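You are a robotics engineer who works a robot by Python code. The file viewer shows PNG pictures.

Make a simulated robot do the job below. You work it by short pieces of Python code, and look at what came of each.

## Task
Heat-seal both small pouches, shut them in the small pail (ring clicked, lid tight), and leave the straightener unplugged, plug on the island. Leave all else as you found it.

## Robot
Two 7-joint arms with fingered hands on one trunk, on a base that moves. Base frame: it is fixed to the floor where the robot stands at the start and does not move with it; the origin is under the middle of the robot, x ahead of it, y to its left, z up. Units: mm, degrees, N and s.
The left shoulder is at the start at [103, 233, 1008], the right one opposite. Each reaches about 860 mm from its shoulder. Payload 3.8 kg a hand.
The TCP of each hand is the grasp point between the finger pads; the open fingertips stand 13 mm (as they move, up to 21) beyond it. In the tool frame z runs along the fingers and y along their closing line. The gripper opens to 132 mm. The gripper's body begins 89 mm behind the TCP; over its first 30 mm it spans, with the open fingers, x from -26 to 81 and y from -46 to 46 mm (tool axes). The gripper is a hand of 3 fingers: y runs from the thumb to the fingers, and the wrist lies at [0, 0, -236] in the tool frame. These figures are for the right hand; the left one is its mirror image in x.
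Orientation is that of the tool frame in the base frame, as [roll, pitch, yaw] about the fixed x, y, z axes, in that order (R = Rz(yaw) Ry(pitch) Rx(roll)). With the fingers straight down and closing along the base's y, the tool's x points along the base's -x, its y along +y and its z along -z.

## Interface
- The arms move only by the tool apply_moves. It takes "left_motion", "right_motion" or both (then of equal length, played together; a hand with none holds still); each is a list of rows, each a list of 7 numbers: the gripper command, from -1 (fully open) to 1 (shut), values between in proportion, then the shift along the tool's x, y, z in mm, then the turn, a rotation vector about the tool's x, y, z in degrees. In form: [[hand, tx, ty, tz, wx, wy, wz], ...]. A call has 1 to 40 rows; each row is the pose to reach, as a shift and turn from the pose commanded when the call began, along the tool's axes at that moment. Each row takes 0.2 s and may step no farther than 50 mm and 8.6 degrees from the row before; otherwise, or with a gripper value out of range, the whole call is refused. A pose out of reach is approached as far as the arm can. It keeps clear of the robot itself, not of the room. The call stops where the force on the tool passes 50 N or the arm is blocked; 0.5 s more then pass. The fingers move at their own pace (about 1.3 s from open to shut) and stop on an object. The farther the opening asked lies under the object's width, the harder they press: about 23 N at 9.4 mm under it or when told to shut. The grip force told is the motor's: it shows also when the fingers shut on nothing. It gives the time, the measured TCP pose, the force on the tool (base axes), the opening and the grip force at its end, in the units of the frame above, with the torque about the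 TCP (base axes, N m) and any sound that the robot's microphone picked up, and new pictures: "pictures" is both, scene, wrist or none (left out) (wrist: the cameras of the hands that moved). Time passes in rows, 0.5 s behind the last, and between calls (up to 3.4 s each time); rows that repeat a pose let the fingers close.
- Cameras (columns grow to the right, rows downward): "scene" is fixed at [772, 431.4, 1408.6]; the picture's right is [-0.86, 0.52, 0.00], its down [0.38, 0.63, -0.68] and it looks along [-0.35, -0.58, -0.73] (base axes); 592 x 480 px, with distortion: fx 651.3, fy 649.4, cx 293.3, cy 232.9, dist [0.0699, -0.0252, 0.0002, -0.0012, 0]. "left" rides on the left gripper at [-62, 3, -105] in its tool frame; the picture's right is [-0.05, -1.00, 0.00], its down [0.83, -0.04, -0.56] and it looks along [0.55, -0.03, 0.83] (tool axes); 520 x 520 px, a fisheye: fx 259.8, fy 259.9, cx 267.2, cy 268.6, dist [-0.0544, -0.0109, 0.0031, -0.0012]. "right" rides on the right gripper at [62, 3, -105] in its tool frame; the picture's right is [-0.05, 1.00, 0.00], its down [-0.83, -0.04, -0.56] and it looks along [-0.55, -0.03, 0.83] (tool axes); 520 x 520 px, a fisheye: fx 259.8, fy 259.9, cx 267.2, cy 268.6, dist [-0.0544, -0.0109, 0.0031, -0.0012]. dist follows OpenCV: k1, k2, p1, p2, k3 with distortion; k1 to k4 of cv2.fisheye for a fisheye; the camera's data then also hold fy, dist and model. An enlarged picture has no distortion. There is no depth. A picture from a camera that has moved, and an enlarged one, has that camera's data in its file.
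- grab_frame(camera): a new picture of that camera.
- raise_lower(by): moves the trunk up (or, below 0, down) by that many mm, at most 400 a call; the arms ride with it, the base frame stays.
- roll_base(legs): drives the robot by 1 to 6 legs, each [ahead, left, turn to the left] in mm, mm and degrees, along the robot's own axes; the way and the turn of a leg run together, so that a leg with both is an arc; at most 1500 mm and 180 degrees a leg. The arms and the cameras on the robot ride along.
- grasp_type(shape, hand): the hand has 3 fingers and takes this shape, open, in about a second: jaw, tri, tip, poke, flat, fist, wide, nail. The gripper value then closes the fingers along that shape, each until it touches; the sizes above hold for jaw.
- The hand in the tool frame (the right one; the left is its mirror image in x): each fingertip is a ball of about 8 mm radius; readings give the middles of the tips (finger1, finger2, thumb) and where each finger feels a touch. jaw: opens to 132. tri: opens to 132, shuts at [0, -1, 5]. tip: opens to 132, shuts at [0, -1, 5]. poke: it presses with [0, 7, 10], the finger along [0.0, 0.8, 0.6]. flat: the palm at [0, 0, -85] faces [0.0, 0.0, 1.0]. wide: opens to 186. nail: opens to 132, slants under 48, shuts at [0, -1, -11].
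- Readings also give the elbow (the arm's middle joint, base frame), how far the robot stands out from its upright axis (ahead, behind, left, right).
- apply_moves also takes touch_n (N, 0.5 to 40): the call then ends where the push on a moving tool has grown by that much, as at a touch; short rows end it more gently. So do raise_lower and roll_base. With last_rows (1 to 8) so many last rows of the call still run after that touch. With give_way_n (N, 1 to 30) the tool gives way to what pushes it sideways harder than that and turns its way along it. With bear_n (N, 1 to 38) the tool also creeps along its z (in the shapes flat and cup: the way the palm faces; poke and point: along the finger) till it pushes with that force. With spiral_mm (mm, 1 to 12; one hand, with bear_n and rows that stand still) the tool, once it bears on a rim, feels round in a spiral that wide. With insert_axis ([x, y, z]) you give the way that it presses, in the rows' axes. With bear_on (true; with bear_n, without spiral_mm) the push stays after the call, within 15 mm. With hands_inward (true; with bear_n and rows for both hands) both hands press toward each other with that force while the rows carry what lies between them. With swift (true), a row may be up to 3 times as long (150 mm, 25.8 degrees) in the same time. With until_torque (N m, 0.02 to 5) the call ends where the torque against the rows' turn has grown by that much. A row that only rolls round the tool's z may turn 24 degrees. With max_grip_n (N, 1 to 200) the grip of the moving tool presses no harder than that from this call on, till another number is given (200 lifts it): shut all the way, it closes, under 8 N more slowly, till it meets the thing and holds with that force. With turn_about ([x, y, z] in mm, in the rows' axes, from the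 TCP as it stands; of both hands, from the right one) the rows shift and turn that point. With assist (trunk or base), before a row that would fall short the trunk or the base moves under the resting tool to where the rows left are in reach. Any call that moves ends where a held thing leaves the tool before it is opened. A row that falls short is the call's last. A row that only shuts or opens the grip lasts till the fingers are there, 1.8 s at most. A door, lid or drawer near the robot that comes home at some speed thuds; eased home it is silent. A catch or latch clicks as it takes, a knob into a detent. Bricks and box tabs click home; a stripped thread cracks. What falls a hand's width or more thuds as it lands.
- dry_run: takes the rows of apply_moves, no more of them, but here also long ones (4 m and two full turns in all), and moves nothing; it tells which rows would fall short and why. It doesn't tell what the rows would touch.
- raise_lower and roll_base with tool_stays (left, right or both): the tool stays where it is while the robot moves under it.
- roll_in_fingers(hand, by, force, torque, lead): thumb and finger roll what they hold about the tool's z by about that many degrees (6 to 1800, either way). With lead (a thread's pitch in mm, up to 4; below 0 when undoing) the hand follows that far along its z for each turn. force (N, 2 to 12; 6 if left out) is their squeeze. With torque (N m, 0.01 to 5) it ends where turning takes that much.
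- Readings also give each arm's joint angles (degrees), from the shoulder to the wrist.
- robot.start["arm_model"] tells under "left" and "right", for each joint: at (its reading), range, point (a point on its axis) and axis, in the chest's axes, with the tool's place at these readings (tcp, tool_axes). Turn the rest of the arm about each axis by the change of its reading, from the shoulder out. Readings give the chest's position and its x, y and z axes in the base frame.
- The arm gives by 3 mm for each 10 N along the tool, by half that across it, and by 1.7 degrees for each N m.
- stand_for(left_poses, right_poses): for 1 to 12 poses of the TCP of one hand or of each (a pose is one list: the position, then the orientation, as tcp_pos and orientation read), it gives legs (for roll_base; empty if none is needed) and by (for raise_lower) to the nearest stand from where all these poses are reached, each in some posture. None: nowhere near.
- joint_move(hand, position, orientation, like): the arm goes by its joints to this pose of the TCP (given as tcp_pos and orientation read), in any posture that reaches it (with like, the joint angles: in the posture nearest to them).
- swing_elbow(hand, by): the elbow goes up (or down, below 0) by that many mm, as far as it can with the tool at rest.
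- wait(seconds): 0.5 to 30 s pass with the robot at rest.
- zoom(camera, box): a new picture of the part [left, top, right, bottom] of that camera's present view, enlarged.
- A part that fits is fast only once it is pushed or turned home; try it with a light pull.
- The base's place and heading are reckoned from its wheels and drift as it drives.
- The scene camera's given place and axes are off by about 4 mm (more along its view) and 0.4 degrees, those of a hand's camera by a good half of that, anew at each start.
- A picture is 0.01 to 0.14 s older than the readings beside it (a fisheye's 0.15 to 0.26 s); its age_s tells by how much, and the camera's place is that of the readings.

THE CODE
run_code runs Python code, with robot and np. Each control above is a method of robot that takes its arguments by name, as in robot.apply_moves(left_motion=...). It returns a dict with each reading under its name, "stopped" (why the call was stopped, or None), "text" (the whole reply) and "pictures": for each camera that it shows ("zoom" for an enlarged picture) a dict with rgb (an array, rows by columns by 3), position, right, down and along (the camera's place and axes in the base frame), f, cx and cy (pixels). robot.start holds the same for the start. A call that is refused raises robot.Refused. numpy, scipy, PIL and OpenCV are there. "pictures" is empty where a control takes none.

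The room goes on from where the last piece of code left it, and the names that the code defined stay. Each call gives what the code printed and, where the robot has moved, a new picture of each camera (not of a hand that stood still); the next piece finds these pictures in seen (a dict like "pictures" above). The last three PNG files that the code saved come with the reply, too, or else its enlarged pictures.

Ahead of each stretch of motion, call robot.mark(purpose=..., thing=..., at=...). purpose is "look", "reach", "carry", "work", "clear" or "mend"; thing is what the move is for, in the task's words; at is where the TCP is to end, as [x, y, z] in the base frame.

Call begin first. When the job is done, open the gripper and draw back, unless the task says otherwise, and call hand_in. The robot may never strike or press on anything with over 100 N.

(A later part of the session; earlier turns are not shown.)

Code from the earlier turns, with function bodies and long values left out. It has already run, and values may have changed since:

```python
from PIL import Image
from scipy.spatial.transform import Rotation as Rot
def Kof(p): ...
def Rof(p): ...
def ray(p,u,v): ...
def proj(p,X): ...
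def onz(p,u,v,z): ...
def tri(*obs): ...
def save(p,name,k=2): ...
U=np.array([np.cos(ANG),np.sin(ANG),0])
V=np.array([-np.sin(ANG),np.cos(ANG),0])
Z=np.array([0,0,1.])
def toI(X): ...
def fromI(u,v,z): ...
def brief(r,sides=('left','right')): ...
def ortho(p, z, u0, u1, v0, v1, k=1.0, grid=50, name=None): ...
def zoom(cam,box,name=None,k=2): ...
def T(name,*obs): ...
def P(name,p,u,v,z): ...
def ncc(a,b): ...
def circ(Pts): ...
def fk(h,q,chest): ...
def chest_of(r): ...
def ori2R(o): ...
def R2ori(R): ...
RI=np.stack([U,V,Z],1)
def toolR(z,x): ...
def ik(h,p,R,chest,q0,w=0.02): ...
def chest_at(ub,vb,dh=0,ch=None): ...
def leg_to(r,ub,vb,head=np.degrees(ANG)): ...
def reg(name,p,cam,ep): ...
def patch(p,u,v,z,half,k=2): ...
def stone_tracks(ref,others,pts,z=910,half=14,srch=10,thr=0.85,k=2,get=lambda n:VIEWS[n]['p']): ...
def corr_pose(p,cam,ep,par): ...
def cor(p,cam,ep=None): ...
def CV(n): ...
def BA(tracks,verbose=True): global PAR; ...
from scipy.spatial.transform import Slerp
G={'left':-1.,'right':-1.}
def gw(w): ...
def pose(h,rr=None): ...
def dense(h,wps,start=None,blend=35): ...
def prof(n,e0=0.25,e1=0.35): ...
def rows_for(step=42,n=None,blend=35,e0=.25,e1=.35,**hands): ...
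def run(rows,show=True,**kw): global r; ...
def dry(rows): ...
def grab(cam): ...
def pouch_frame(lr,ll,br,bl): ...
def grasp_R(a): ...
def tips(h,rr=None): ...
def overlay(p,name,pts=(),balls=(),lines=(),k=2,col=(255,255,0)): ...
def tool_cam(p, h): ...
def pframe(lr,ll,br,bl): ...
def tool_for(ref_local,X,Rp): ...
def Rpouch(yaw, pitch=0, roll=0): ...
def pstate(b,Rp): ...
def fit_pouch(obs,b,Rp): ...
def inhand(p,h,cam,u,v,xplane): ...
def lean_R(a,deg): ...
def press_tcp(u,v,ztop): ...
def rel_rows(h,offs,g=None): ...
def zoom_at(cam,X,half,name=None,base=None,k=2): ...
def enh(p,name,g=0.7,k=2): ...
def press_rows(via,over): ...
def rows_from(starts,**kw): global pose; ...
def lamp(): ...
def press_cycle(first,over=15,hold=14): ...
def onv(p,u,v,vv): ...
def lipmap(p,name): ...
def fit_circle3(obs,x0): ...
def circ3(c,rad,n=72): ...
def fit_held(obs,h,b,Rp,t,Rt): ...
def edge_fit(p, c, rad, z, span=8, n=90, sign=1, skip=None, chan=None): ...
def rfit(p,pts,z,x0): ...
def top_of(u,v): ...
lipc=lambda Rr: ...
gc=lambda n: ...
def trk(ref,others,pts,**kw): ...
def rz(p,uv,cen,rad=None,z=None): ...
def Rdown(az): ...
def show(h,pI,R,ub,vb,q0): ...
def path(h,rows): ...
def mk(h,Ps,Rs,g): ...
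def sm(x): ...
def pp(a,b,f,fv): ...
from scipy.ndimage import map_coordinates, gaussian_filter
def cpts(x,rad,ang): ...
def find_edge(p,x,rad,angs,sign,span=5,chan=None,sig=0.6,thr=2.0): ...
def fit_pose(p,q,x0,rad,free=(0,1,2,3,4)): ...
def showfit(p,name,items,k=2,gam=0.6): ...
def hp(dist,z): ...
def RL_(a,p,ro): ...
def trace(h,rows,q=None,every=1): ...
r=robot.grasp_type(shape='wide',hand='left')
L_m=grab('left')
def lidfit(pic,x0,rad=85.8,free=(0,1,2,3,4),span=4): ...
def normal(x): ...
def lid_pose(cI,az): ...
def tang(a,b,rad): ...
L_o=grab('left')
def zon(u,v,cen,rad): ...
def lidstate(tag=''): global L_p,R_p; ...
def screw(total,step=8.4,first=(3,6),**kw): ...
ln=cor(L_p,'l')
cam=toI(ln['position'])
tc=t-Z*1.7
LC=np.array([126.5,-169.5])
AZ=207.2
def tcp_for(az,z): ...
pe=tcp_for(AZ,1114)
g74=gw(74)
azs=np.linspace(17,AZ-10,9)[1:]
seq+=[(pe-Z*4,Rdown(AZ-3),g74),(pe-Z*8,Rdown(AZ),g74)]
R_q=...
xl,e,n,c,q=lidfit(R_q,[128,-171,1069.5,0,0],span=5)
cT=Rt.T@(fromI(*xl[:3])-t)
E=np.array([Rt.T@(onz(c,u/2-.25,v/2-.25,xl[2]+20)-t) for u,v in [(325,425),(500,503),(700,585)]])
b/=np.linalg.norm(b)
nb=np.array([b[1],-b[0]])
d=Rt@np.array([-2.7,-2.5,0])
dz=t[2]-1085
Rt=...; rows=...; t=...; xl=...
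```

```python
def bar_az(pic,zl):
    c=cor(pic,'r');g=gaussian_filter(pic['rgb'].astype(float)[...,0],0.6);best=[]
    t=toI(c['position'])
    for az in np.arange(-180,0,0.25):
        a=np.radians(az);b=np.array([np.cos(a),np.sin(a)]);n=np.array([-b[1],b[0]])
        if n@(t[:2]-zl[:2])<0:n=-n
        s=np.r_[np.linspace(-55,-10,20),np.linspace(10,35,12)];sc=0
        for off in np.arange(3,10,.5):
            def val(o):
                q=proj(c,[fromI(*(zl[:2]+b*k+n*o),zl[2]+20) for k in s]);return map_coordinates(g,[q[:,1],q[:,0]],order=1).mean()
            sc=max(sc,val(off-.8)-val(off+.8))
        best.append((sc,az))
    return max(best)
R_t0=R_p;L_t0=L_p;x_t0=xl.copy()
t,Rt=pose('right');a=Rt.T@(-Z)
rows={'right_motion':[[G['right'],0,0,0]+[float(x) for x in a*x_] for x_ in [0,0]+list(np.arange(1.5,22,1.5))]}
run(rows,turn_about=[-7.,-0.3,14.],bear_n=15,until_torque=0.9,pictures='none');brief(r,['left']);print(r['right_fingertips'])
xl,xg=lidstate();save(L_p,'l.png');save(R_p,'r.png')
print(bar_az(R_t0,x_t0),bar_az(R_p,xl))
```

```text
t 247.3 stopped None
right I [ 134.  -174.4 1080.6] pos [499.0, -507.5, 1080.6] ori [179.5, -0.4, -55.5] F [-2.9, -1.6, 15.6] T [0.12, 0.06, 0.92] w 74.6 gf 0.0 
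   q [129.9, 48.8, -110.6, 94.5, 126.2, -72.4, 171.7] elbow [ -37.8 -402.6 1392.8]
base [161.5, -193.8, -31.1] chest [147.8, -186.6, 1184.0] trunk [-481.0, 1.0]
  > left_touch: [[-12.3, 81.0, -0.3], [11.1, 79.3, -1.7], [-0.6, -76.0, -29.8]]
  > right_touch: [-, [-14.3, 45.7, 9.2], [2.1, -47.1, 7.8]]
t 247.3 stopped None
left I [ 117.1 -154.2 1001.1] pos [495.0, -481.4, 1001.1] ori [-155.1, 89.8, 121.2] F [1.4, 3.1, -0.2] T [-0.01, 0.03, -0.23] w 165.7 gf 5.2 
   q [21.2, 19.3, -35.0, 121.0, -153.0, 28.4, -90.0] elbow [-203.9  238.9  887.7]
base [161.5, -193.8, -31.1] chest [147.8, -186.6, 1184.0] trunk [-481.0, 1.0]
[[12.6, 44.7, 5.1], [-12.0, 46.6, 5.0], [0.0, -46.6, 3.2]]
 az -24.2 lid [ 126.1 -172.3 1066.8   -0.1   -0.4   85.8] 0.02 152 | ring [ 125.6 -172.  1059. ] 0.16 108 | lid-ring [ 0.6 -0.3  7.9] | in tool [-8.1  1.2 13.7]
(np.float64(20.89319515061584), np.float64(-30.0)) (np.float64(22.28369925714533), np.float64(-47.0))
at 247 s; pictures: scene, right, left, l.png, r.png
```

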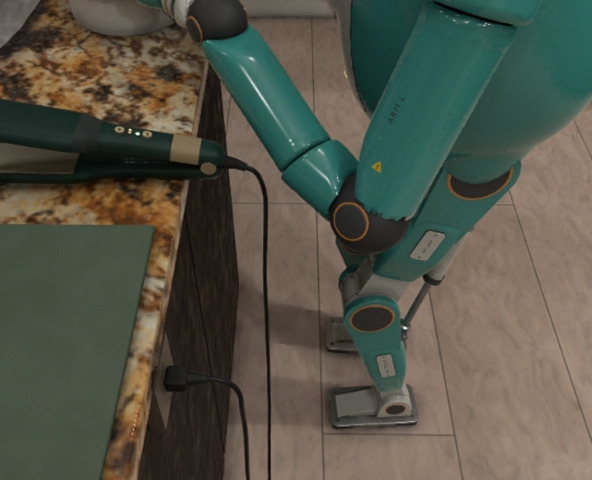

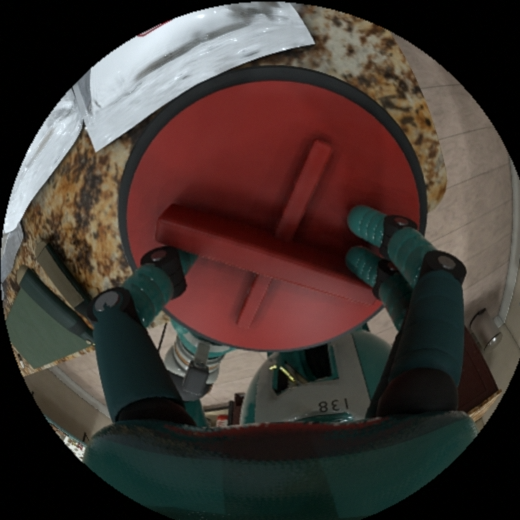

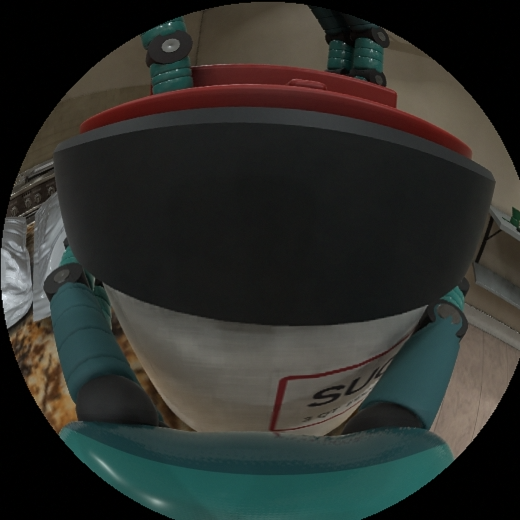

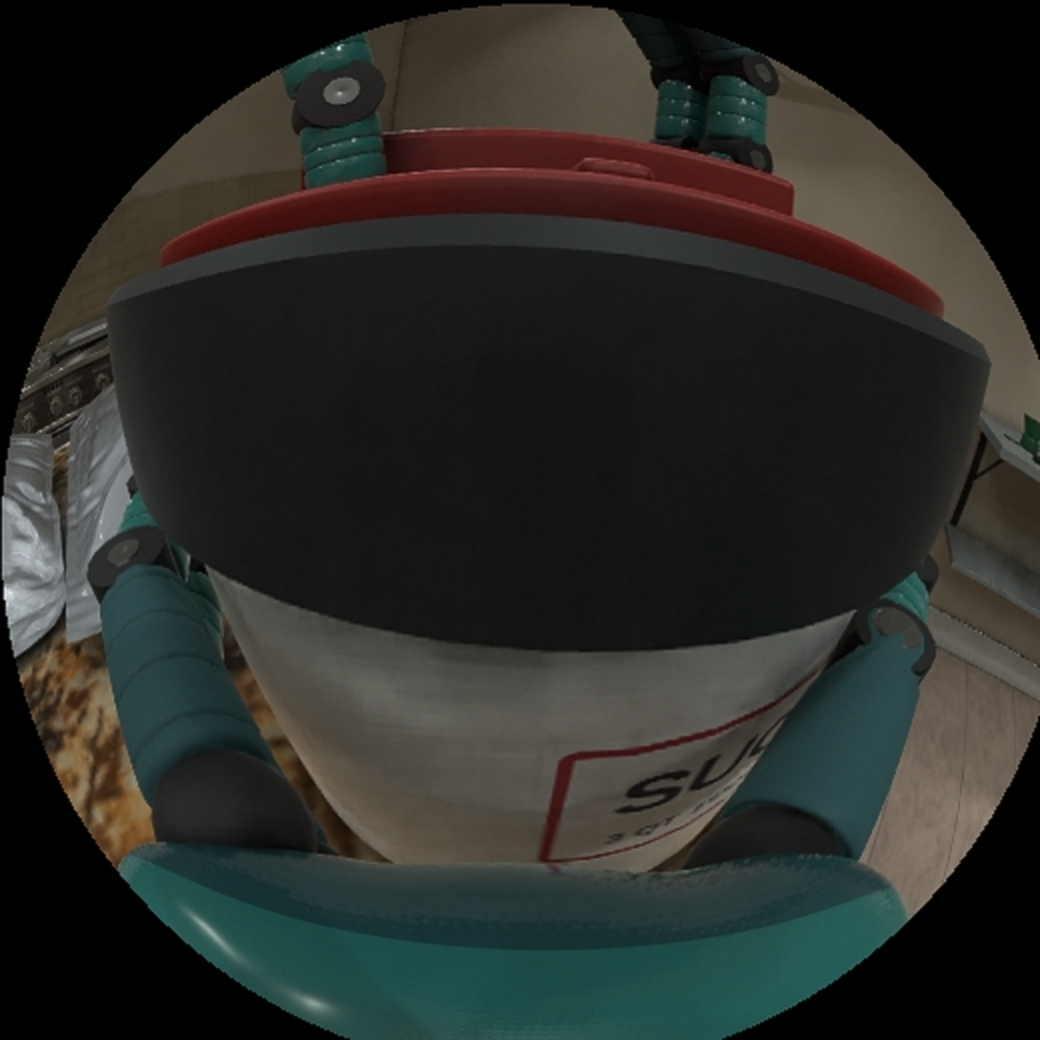

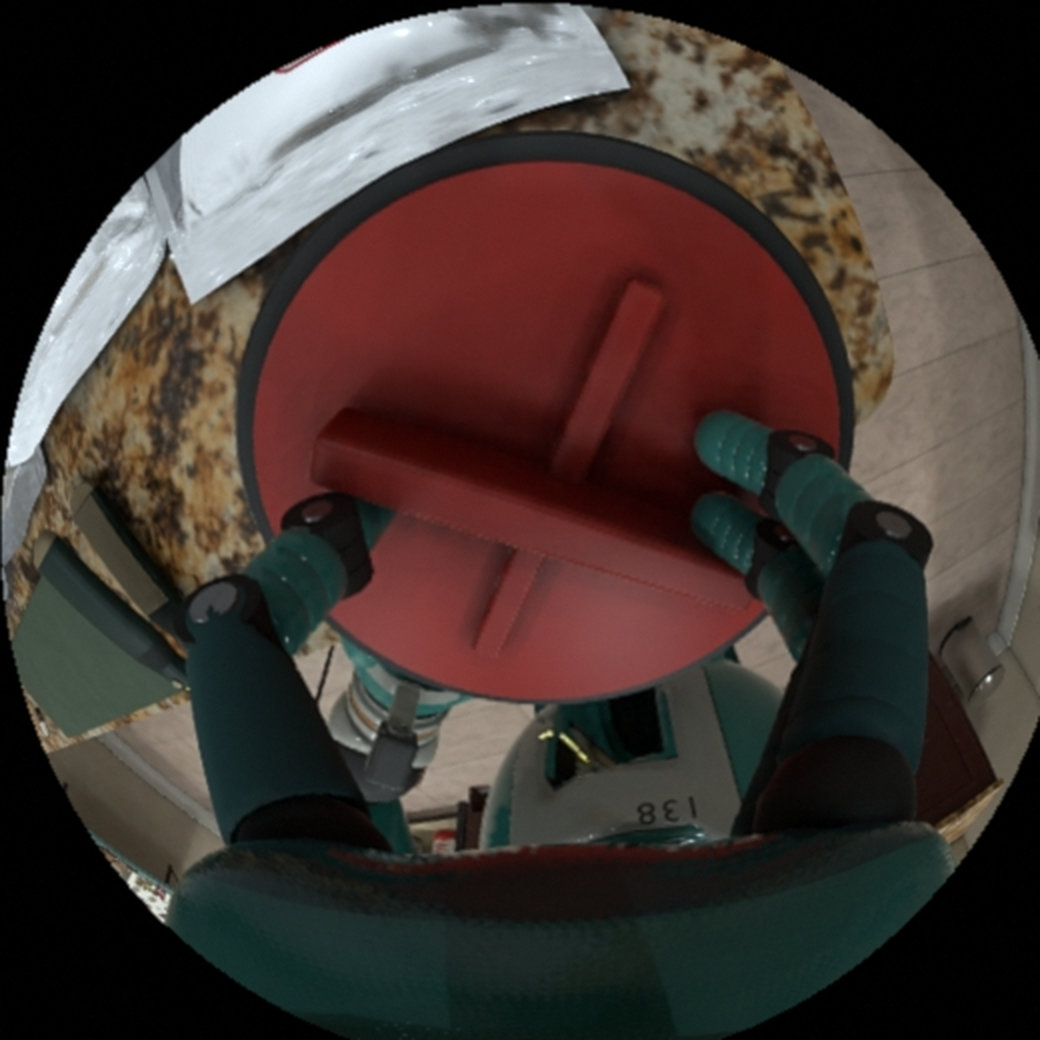

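```python
def pail_ang(pic,corner,tl,tr):
    global ln,cam
    ln=cor(pic,'l');cam=toI(ln['position']);rg=tang(tl,tr,97.2)
    o,d=ray(ln,corner[0]/2-.25,corner[1]/2-.25);o=toI(o);d=RI.T@d;cen=rg[0];rad=86.5
    a=d[:2]@d[:2];b=2*d[:2]@(o[:2]-cen);c=(o[:2]-cen)@(o[:2]-cen)-rad**2;s=(-b-np.sqrt(b*b-4*a*c))/2/a;X=o+s*d
    return round(np.degrees(np.arctan2(X[1]-cen[1],X[0]-cen[0])),1),round(X[2],1),cen
print('held   ',pail_ang(L_m,(640,774),(73,320),(1000,368)))
print('seated ',pail_ang(L_o,(640,774),(76,320),(1000,368)))
print('stop   ',pail_ang(L_t0,(632,758),(92,311),(992,366)))
print('now    ',pail_ang(L_p,(568,758),(107,308),(990,366)))
def rib_az(pic,zl,pts):
    c=cor(pic,'r');E=np.array([toI(onz(c,u/2-.25,v/2-.25,zl[2]+5)) for u,v in pts]);d=E[0]-E[1];return round(np.degrees(np.arctan2(d[1],d[0])),1)
print(rib_az(R_t0,x_t0,[(641,288),(471,649)]),rib_az(R_p,xl,[(647,285),(486,654)]))
zl=zoom('left',(215,60,305,150),None);Image.fromarray(np.clip((zl['rgb']/255.)**0.5*255,0,255).astype('uint8')).resize((780,780),Image.LANCZOS).save('z1.png')
```

```text
held    (np.float64(139.8), np.float64(996.0), array([ 127.6, -171.4]))
seated  (np.float64(139.6), np.float64(995.5), array([ 127.3, -172.2]))
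stop    (np.float64(137.6), np.float64(997.2), array([ 127.4, -173.4]))
now     (np.float64(129.9), np.float64(996.1), array([ 127.3, -176. ]))
-29.9 -47.3
at 247 s; pictures: z1.png
```

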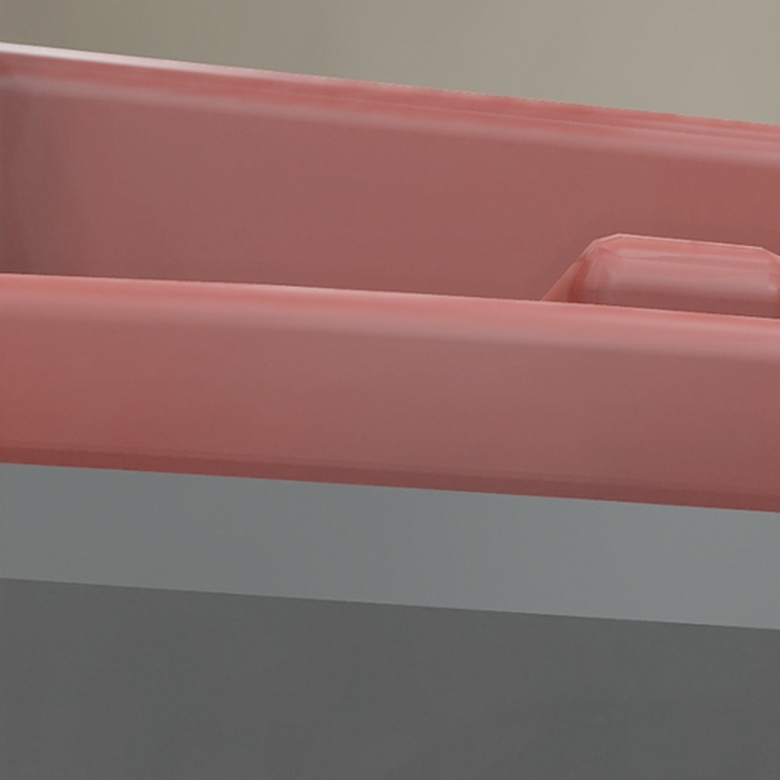

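```python
R_t1=R_p;L_t1=L_p;x_t1=xl.copy()
t,Rt=pose('right');a=Rt.T@(-Z)
rows={'right_motion':[[G['right'],0,0,0]+[float(x) for x in a*x_] for x_ in [0,0,0]+list(np.arange(1.25,10.1,1.25))]}
print(robot.dry_run(**rows)['text'])
run(rows,turn_about=[-7.5,0.5,14.],bear_n=33,until_torque=0.8,pictures='none');brief(r,['left']);print(r['right_fingertips'])
xl,xg=lidstate();save(L_p,'l.png');save(R_p,'r.png')
print(bar_az(R_p,xl))
```

```text
every row is in reach
right fingertips at the last pose, as now bent (base frame): [[463.0, -537.0, 1069.0], [452.0, -515.0, 1069.0], [542.0, -490.0, 1069.0]]
t 250.1 stopped None
right I [ 135.2 -175.  1081. ] pos [499.7, -508.6, 1081.0] ori [179.3, -0.9, -65.0] F [-3.8, -4.5, 33.9] T [0.01, 0.35, 1.08] w 74.8 gf 0.1 
   q [141.6, 42.3, -129.1, 94.1, 141.0, -62.6, 171.3] elbow [ -65.2 -360.  1436.2]
base [161.5, -193.9, -31.1] chest [145.7, -185.7, 1183.3] trunk [-481.0, 1.0]
  > left_touch: [[-12.1, 81.7, -1.2], [11.1, 80.9, -0.1], [0.3, -74.5, -29.4]]
  > right_touch: [[7.6, 46.0, 14.4], [-16.5, 46.6, 9.3], [-1.6, -49.1, 8.3]]
t 250.1 stopped None
left I [ 117.2 -153.8 1000.7] pos [495.3, -481.2, 1000.7] ori [-162.4, 89.7, 114.1] F [2.0, 1.8, 0.2] T [-0.03, 0.04, -0.19] w 164.8 gf 5.3 
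   q [21.1, 19.4, -35.0, 121.0, -152.9, 28.4, -90.0] elbow [-203.9  238.9  887.7]
base [161.5, -193.9, -31.1] chest [145.7, -185.7, 1183.3] trunk [-481.0, 1.0]
[[12.6, 44.7, 5.1], [-12.0, 46.6, 5.0], [0.0, -46.6, 3.2]]
 az -33.7 lid [ 126.5 -171.2 1067.3   -0.5   -1.    85.8] 0.01 152 | ring [ 126.2 -171.  1059.7] 0.09 109 | lid-ring [ 0.3 -0.2  7.6] | in tool [-9.5  1.5 13.6]
(np.float64(24.899361749358548), np.float64(-57.0))
at 250 s; pictures: scene, right, left, l.png, r.png
```

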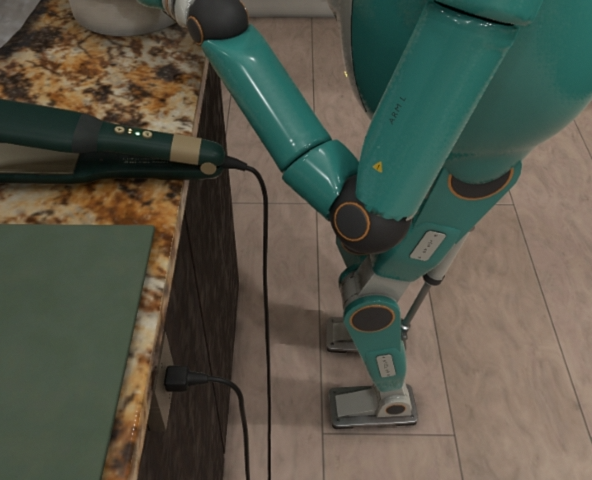

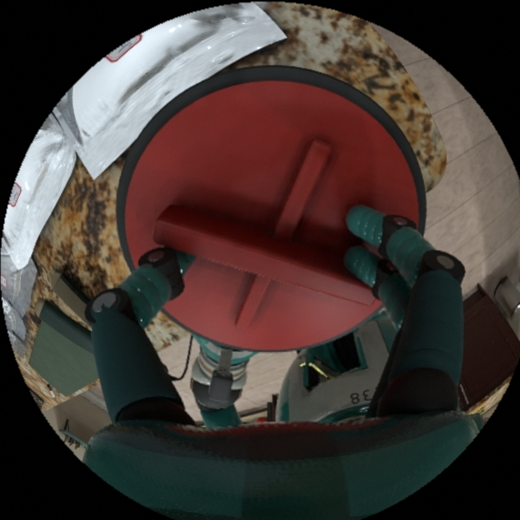

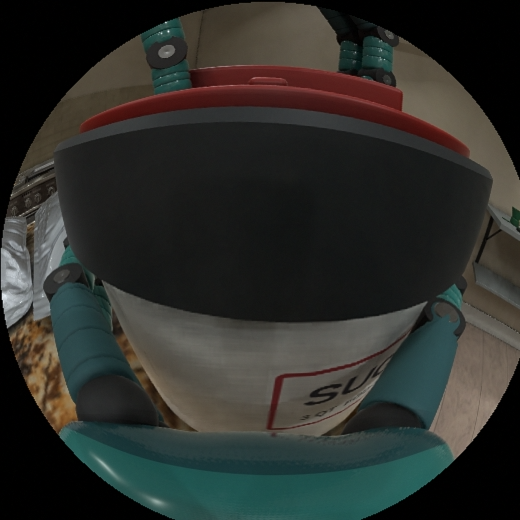

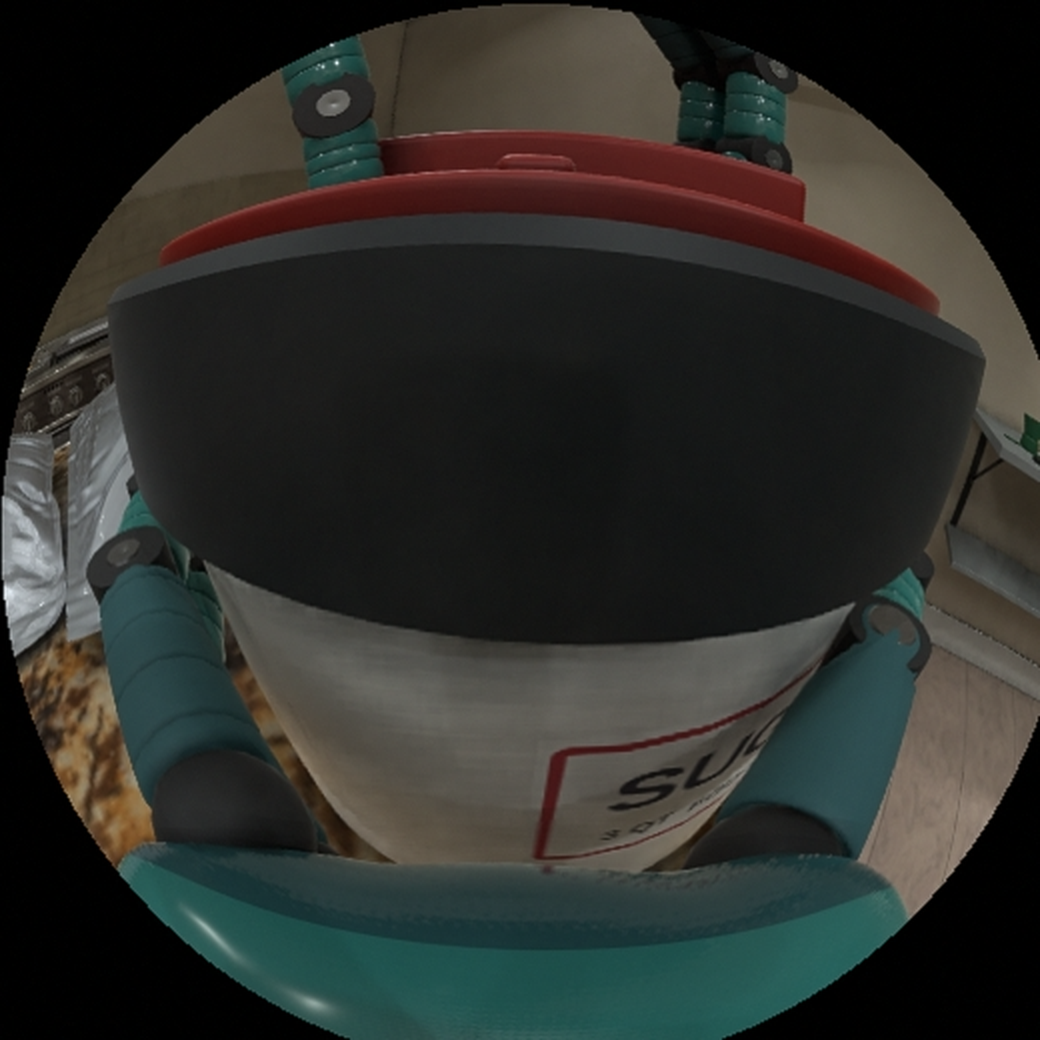

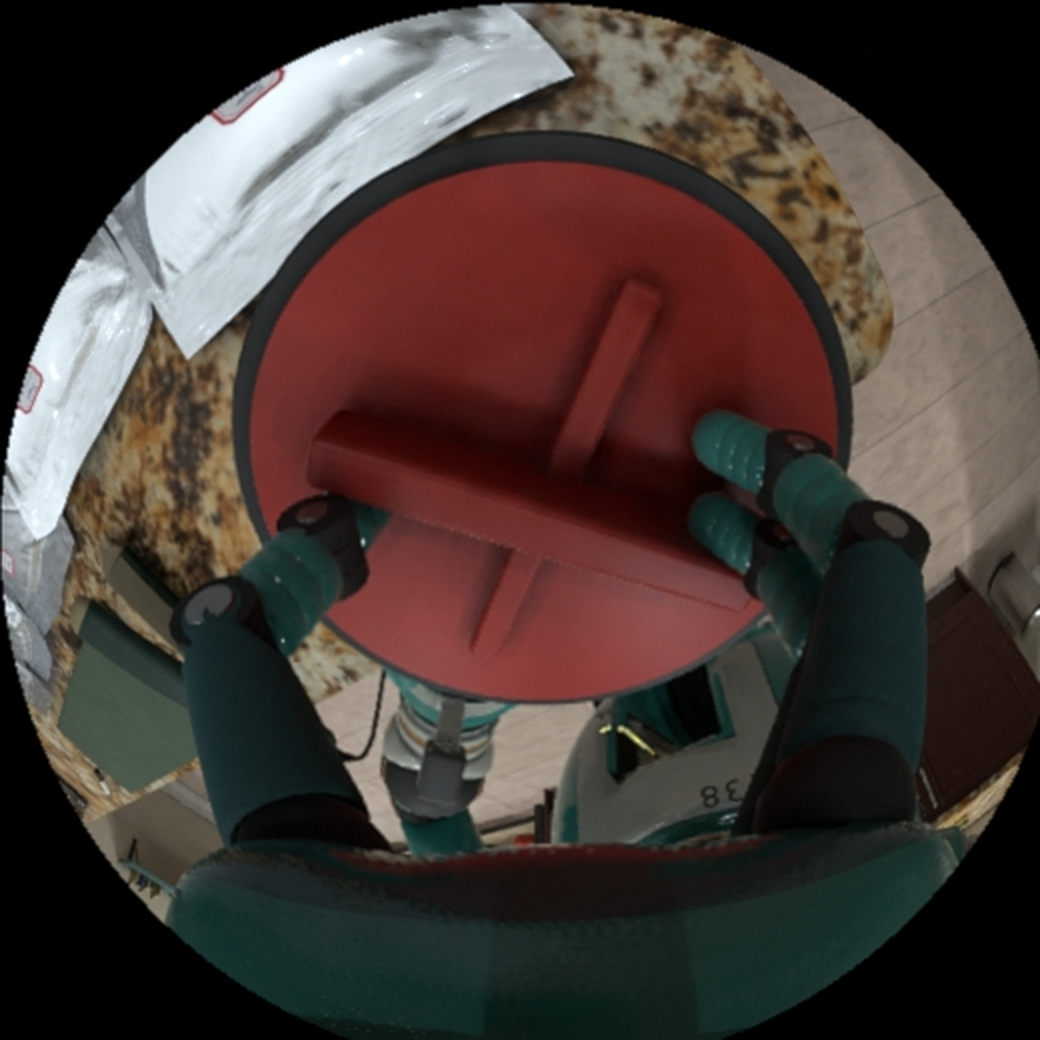

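```python
print('pail',pail_ang(L_p,(560,753),(107,308),(985,362)))
R_t2=R_p;L_t2=L_p;x_t2=xl.copy()
t,Rt=pose('right');a=Rt.T@(-Z)
rows={'right_motion':[[G['right'],0,0,0]+[float(x) for x in a*x_] for x_ in list(np.arange(1.5,13.6,1.5))]}
d=robot.dry_run(**rows)['text'];print(d)
if 'every row' in d:
    run(rows,turn_about=[-8,1,14.],bear_n=36,until_torque=0.7,pictures='none');brief(r,['left']);print(r['right_fingertips'])
    xl,xg=lidstate();save(L_p,'l.png')
    print(bar_az(R_p,xl))
```

```text
pail (np.float64(129.6), np.float64(997.0), array([ 128.7, -176.1]))
every row is in reach
right fingertips at the last pose, as now bent (base frame): [[456.0, -528.0, 1061.0], [451.0, -504.0, 1061.0], [544.0, -501.0, 1060.0]]
t 253.3 stopped stopped in row 9 (right hand): the torque grew by the amount asked; the commanded pose is now the measured one
right I [ 135.1 -175.8 1082.7] pos [499.2, -509.3, 1082.7] ori [179.3, -0.6, -74.9] F [-3.3, -0.8, 0.6] T [0.02, 0.09, 0.41] w 74.9 gf 0.1 
   q [149.6, 35.1, -142.7, 93.8, 156.6, -57.2, 169.5] elbow [ -85.6 -313.7 1458.7]
base [161.6, -193.9, -31.1] chest [147.2, -186.8, 1182.8] trunk [-481.0, 1.0]
  > left_touch: [[-12.5, 80.3, -1.1], [10.6, 79.3, -1.0], [-0.1, -86.1, -5.1]]
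  > right_touch: [-, [-16.9, 40.1, 7.9], [7.0, -43.6, 3.1]]
t 253.3 stopped stopped in row 9 (right hand): the torque grew by the amount asked; the commanded pose is now the measured one
left I [ 119.8 -153.7 1002.1] pos [497.6, -482.4, 1002.1] ori [176.8, 89.7, 92.5] F [0.8, 1.5, 0.0] T [-0.02, 0.03, -0.23] w 164.8 gf 4.9 
   q [21.8, 20.3, -35.1, 121.2, -151.9, 28.1, -90.1] elbow [-202.4  245.9  886.4]
base [161.6, -193.9, -31.1] chest [147.2, -186.8, 1182.8] trunk [-481.0, 1.0]
[[12.5, 46.5, 5.5], [-12.3, 41.1, 6.3], [0.2, -47.1, 5.0]]
 az -43.6 lid [ 126.6 -171.8 1067.3   -0.6   -0.7   85.8] 0.04 150 | ring [ 126.2 -171.5 1059.7] 0.1 111 | lid-ring [ 0.4 -0.3  7.6] | in tool [-9.1  2.7 15.3]
(np.float64(24.784550164587998), np.float64(-69.0))
at 253 s; pictures: scene, right, left, l.png
```

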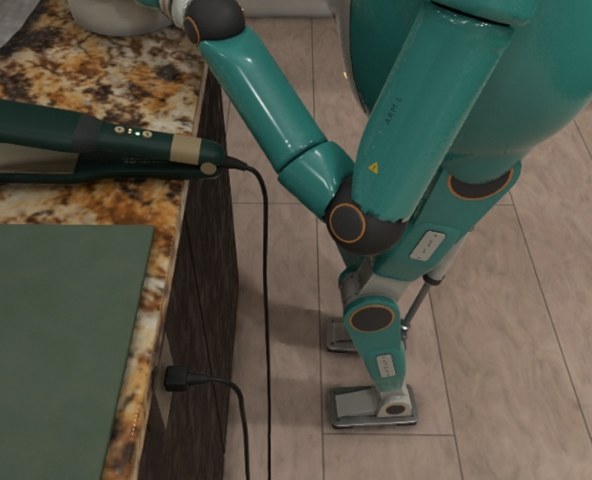

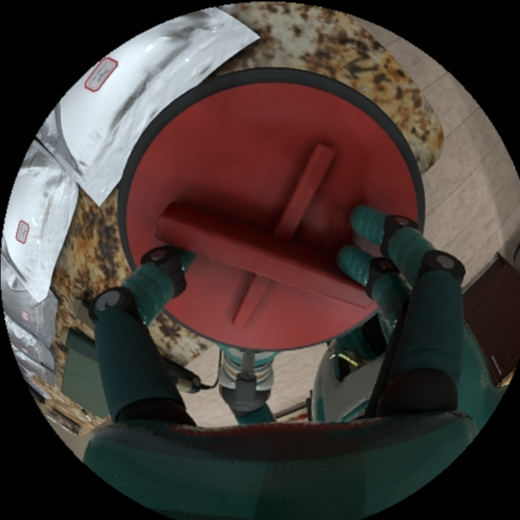

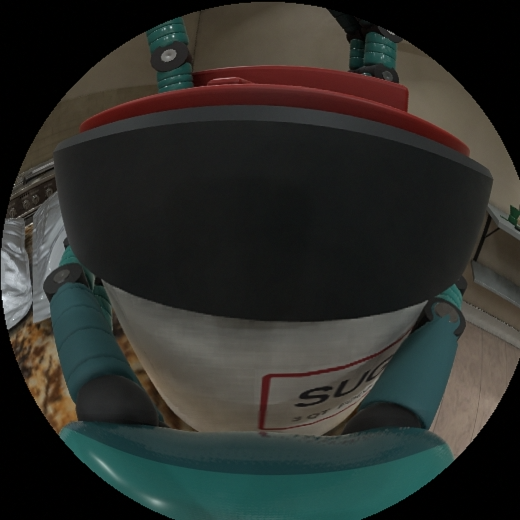

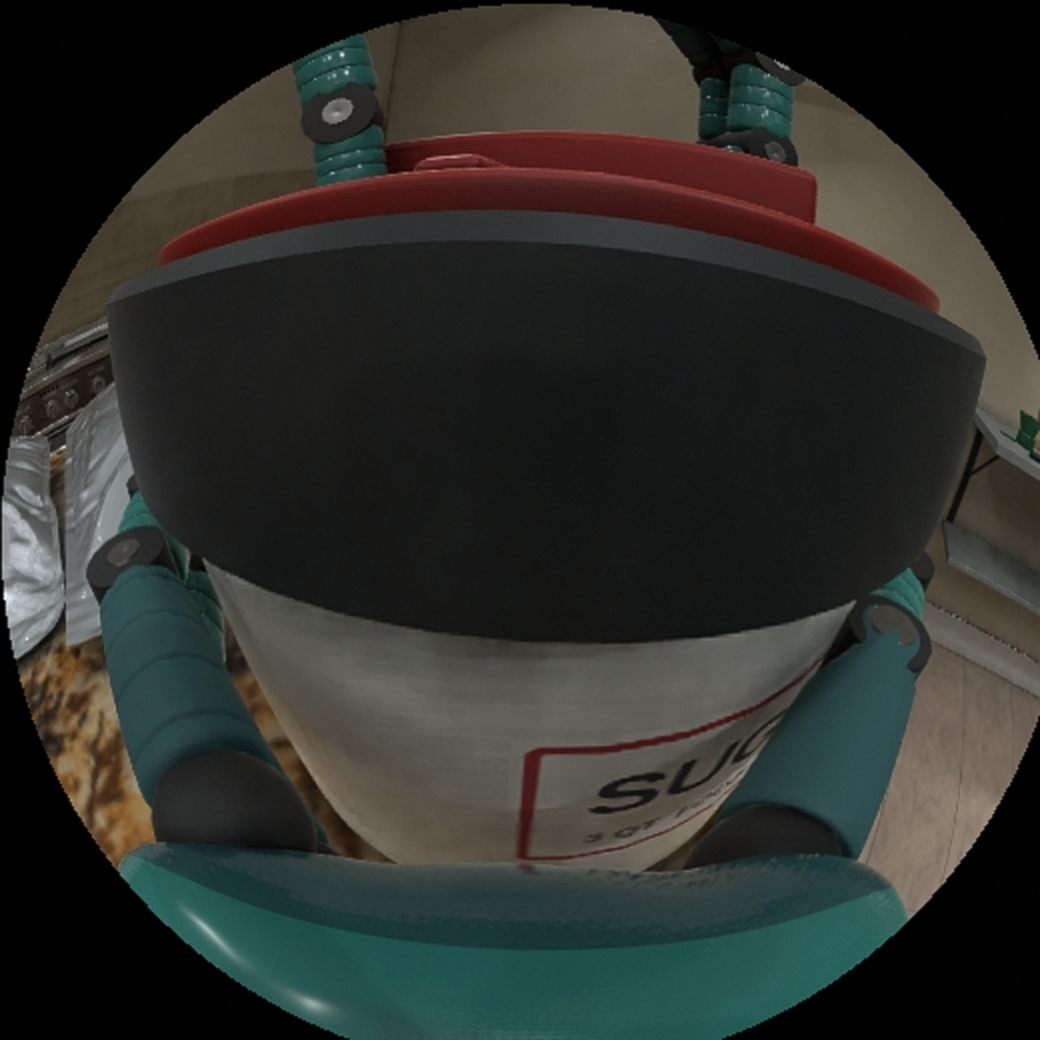

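```python
print('pail',pail_ang(L_p,(531,751),(107,308),(986,362)))
t,Rt=pose('right')
robot.mark(purpose='clear',thing='lid and small pail',at=[float(x) for x in fromI(50,-370,1125)])
rr=rows_for(step=40,right=[(t+Z*12,Rdown(-40),G['right']),(t+Z*42,Rdown(-37),G['right']),(fromI(50,-370,1125),Rdown(25),gw(100))],blend=15)
n=len(rr['right_motion'])
rows={**rr,'left_motion':[[-1.,0,0,0,0,0,0]]*n}
d=dry(rows)
if 'every row' in d:
    run(rows,pictures='none');print(r['left_fingertips'])
    R_u=grab('right');save(R_u,'r.png')
```

```text
pail (np.float64(125.9), np.float64(998.2), array([ 127.7, -175. ]))
13 rows: every row is in reach
left fingertips at the last pose, as now bent (base frame): [[583.0, -470.0, 1013.0], [583.0, -470.0, 989.0], [404.0, -485.0, 1001.0]]
right fingertips at the last pose, as now bent (base frame): [[330.0, -676.0, 1117.0], [306.0, -668.0, 1116.0], [329.0, -582.0, 1117.0]]
t 256.3 stopped None
left I [ 119.1 -154.5 1002.1] pos [496.6, -482.8, 1002.1] ori [-177.3, 89.7, 99.0] F [0.9, -0.5, 1.0] T [0.0, -0.03, -0.01] w 185.6 gf 0.2 
   q [21.7, 19.6, -34.9, 121.4, -152.7, 28.5, -90.1] elbow [-204.1  240.2  885.3]
right I [  47.6 -369.4 1123.2] pos [323.8, -629.2, 1123.2] ori [-179.8, -0.2, -7.5] F [1.1, 0.4, -0.6] T [0.01, 0.02, 0.03] w 99.0 gf 0.0 
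   q [145.3, 86.6, -123.2, 116.8, 121.5, -81.9, 111.5] elbow [-183.1 -563.4 1386. ]
base [161.5, -193.8, -31.1] chest [148.3, -186.7, 1182.4] trunk [-481.0, 1.0]
[[-12.1, 102.0, -12.9], [11.9, 102.0, -12.7], [0.2, -102.1, -15.7]]
at 256 s; pictures: scene, right, left, r.png
```

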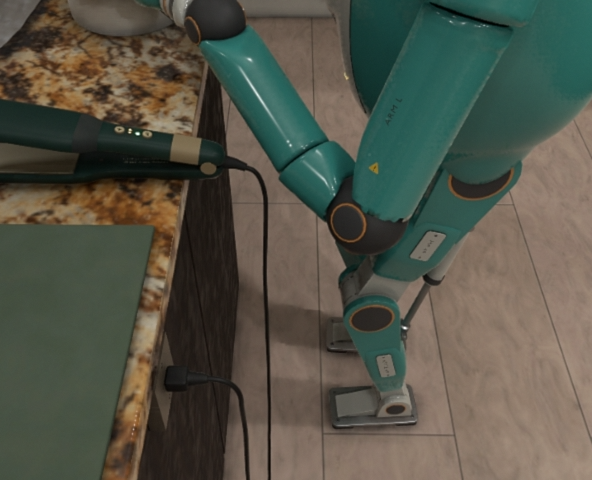

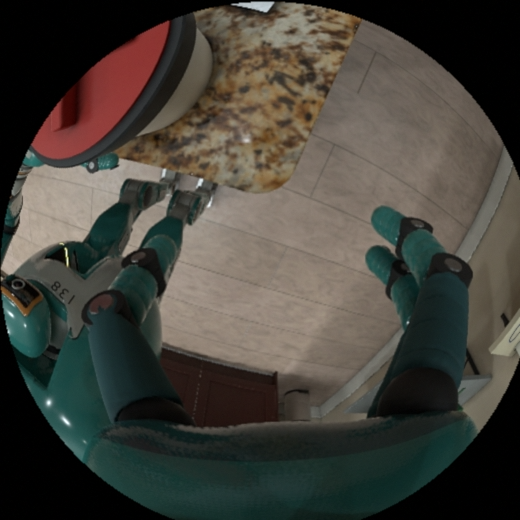

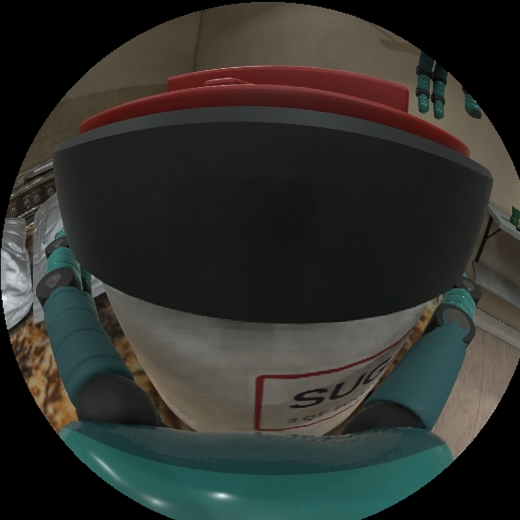

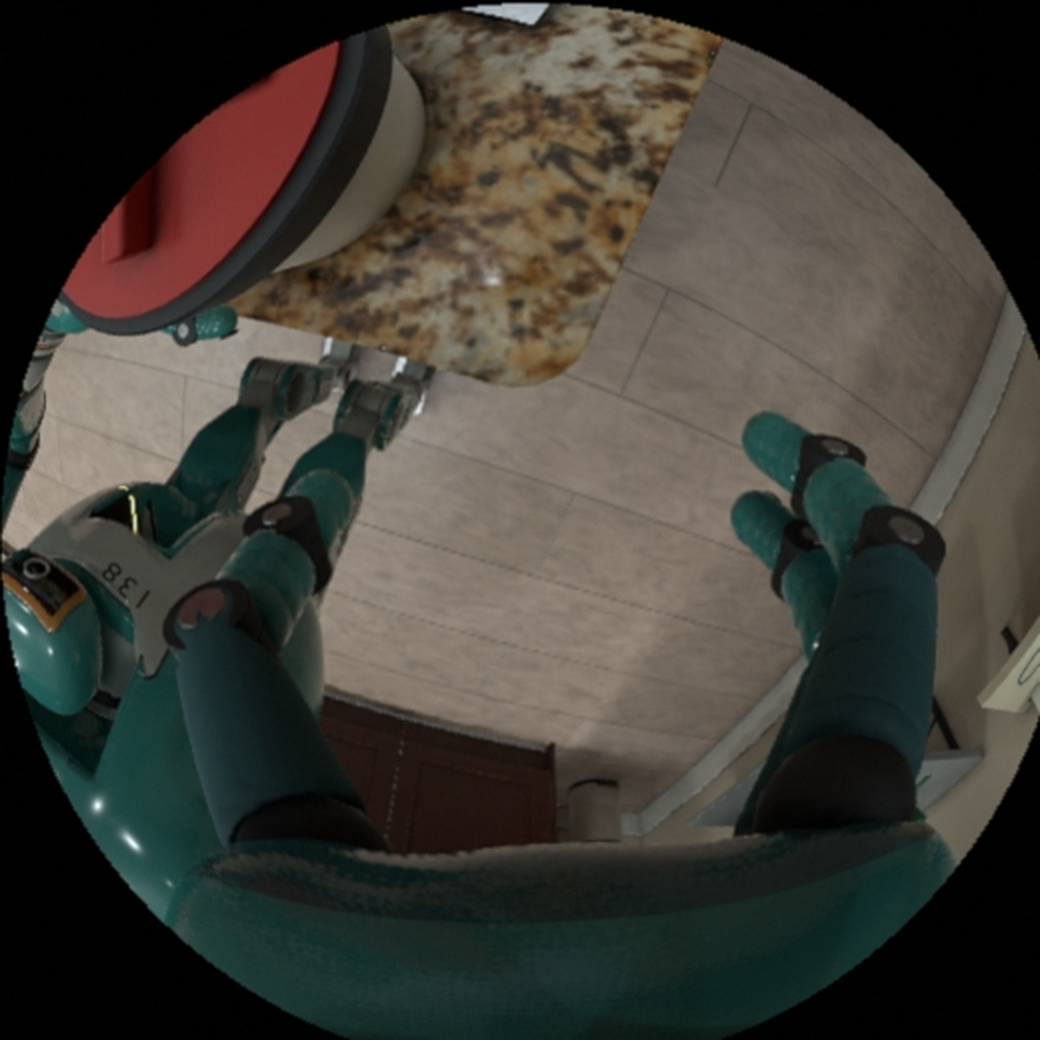

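```python
zp=zoom('scene',(140,335,230,425),None);Image.fromarray(np.clip((zp['rgb']/255.)**0.6*255,0,255).astype('uint8')).resize((960,960),Image.LANCZOS).save('z1.png');print(zp['rgb'].shape)
q=np.array(r['left_joint angles'],float)
for ub,vb in ((-477,135),(-450,110)):
    q1=show('left',(-60,413,850),RL_(0,55,0),ub,vb,q)
    q1=show('left',(-22,413,805),RL_(0,55,0),ub,vb,q1)
    q1=show('left',(-120,413,850),RL_(0,55,0),ub,vb,q1)
    q1=show('left',(-120,250,1000),RL_(0,55,0),ub,vb,q1)
    q1=show('left',(-80,90,990),RL_(0,55,0),ub,vb,q1)
    q1=show('left',(170,80,930),RL_(0,55,0),ub,vb,q1)
```

```text
(483, 592, 3)
left (-60, 413, 850) base -477 135 q [   9.   34.   -8.  132. -159.   91.  -61.] err 0.0 0.0 sh [-474.  309. 1180.] elbow [-425.  550.  910.]
left (-22, 413, 805) base -477 135 q [  12.   32.  -11.  120. -162.   82.  -63.] err 0.0 0.0 sh [-474.  309. 1180.] elbow [-413.  538.  905.]
left (-120, 413, 850) base -477 135 q [  -1.   34.   -8.  142. -161.   91.  -59.] err 0.0 0.0 sh [-474.  309. 1180.] elbow [-482.  557.  911.]
left (-120, 250, 1000) base -477 135 q [  71.   45.  -54.  144. -126.  115.    8.] err 7.5 2.2 sh [-474.  309. 1180.] elbow [-175.  522. 1117.]
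left (-80, 90, 990) base -477 135 q [  82.   20.  -64.  118. -135.  113.   10.] err 0.0 0.0 sh [-474.  309. 1180.] elbow [-138.  371. 1118.]
left (170, 80, 930) base -477 135 q [  86.   12.  -65.   58. -136.   74.  -25.] err 0.0 0.0 sh [-474.  309. 1180.] elbow [-138.  324. 1130.]
left (-60, 413, 850) base -450 110 q [   3.   37.   -4.  135. -156.   89.  -62.] err 0.0 0.0 sh [-447.  284. 1180.] elbow [-434.  543.  919.]
left (-22, 413, 805) base -450 110 q [   6.   34.   -8.  124. -159.   80.  -64.] err 0.0 0.0 sh [-447.  284. 1180.] elbow [-418.  530.  910.]
left (-120, 413, 850) base -450 110 q [  -8.   33.   -0.  144. -158.   89.  -65.] err 2.9 0.4 sh [-447.  284. 1180.] elbow [-497.  529.  913.]
left (-120, 250, 1000) base -450 110 q [  73.   48.  -53.  144. -118.  115.    9.] err 24.0 7.4 sh [-447.  284. 1180.] elbow [-150.  507. 1133.]
left (-80, 90, 990) base -450 110 q [  82.   23.  -66.  127. -131.  115.   16.] err 0.0 0.0 sh [-447.  284. 1180.] elbow [-109.  363. 1126.]
left (170, 80, 930) base -450 110 q [  84.   20.  -68.   72. -135.   77.  -19.] err 0.0 0.0 sh [-447.  284. 1180.] elbow [-108.  343. 1131.]
at 256 s; pictures: z1.png
```

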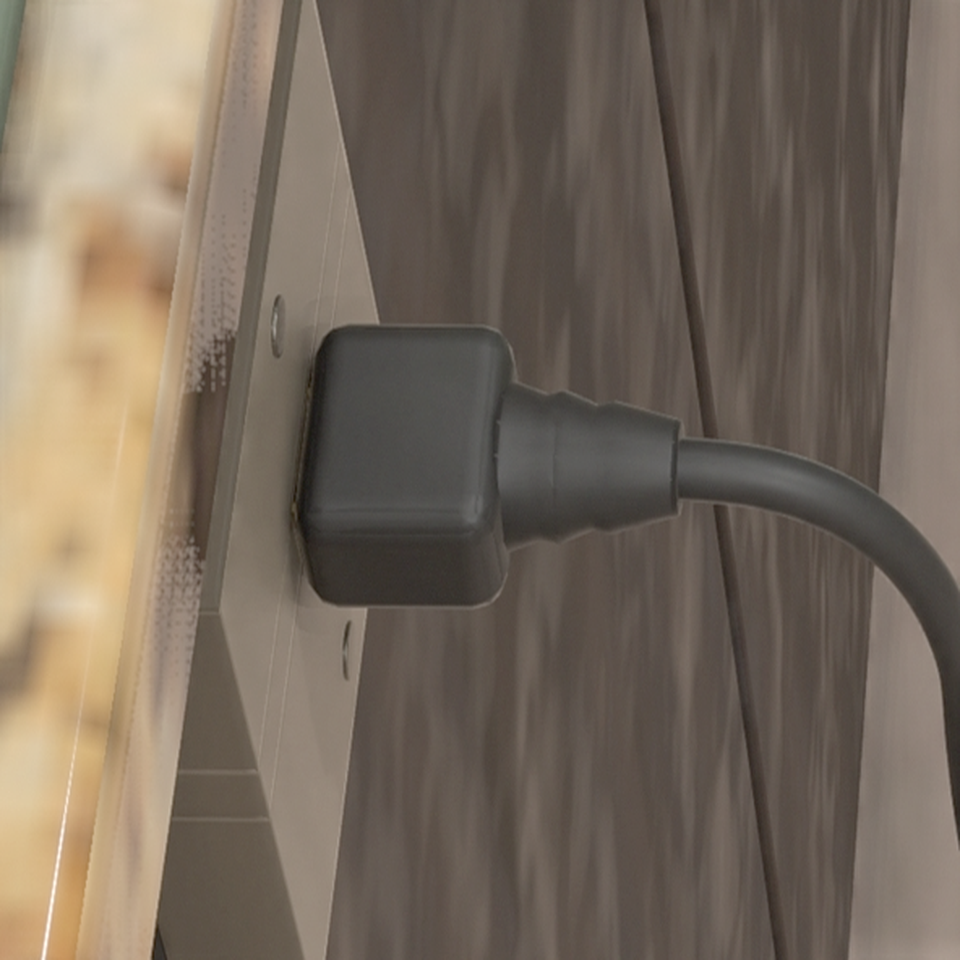

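```python
ub,vb=-525,150
q=np.array(r['left_joint angles'],float)
q1=show('left',(-70,413,850),RL_(0,42,0),ub,vb,q)
for pI,pt in [((-22,413,805),42),((-90,413,820),42),((-85,380,950),45),((-70,250,1005),48),((-40,110,990),52),((150,90,930),56)]: q1=show('left',pI,RL_(0,pt,0),ub,vb,q1)
robot.mark(purpose='clear',thing='small pail',at=[float(x) for x in pose('left')[0]+U*(ub+317)+V*(vb+70)])
leg=leg_to(r,ub,vb);print(leg)
r=robot.roll_base(legs=[leg]);brief(r)
robot.mark(purpose='reach',thing='plug',at=[float(x) for x in fromI(-22,413,803)])
r=robot.grasp_type(shape='tip',hand='left');G['left']=-1.;print(r['left_fingertips'],r['left_width'])
L_v=grab('left');save(L_v,'l.png')
```

```text
left (-70, 413, 850) base -525 150 q [  20.   58.  -34.  129. -164.   69.  -29.] err 3.1 2.5 sh [-522.  324. 1180.] elbow [-427.  651. 1007.]
left (-22, 413, 805) base -525 150 q [  25.   54.  -39.  114. -164.   60.  -32.] err 3.8 3.4 sh [-522.  324. 1180.] elbow [-400.  632.  995.]
left (-90, 413, 820) base -525 150 q [   6.   44.  -19.  127. -164.   67.  -50.] err 6.3 5.1 sh [-522.  324. 1180.] elbow [-492.  608.  940.]
left (-85, 380, 950) base -525 150 q [  25.   42.  -18.  140. -159.   98.  -44.] err 0.0 0.0 sh [-522.  324. 1180.] elbow [-391.  589.  954.]
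left (-70, 250, 1005) base -525 150 q [  56.   33.  -40.  131. -153.  115.  -22.] err 0.0 0.0 sh [-522.  324. 1180.] elbow [-248.  505. 1025.]
left (-40, 110, 990) base -525 150 q [  68.   13.  -48.  106. -157.  112.  -19.] err 0.0 0.0 sh [-522.  324. 1180.] elbow [-214.  376. 1043.]
left (150, 90, 930) base -525 150 q [  83.    2.  -44.   41. -152.   73.  -40.] err 0.0 0.0 sh [-522.  324. 1180.] elbow [-202.  292. 1111.]
[-207.27331562499276, 232.0540157758039, -0.1999999999999993]
t 258.8 stopped None
left I [ -93.4   84.5 1001.4] pos [439.2, -168.1, 1001.4] ori [-174.3, 89.8, 101.8] F [0.8, 0.5, 0.7] T [-0.01, -0.03, 0.01] w 185.6 gf 0.1 
   q [21.6, 19.6, -34.9, 121.4, -152.7, 28.5, -90.1] elbow [-413.   481.3  881.6]
right I [-165.8 -129.9 1122.4] pos [265.9, -313.7, 1122.4] ori [-179.9, -0.2, -7.6] F [-0.8, 0.3, 0.1] T [0.0, -0.02, 0.0] w 99.0 gf 0.0 
   q [145.3, 86.4, -123.3, 116.7, 121.5, -81.8, 111.6] elbow [-392.1 -326.3 1384.3]
base [105.3, 113.5, -31.0] chest [89.9, 127.7, 1181.4] trunk [-479.0, 2.0]
[[-12.0, 75.3, 4.4], [12.0, 75.4, 5.1], [-0.6, -76.7, 4.3]] 131.7
at 260 s; pictures: scene, right, left, l.png
```

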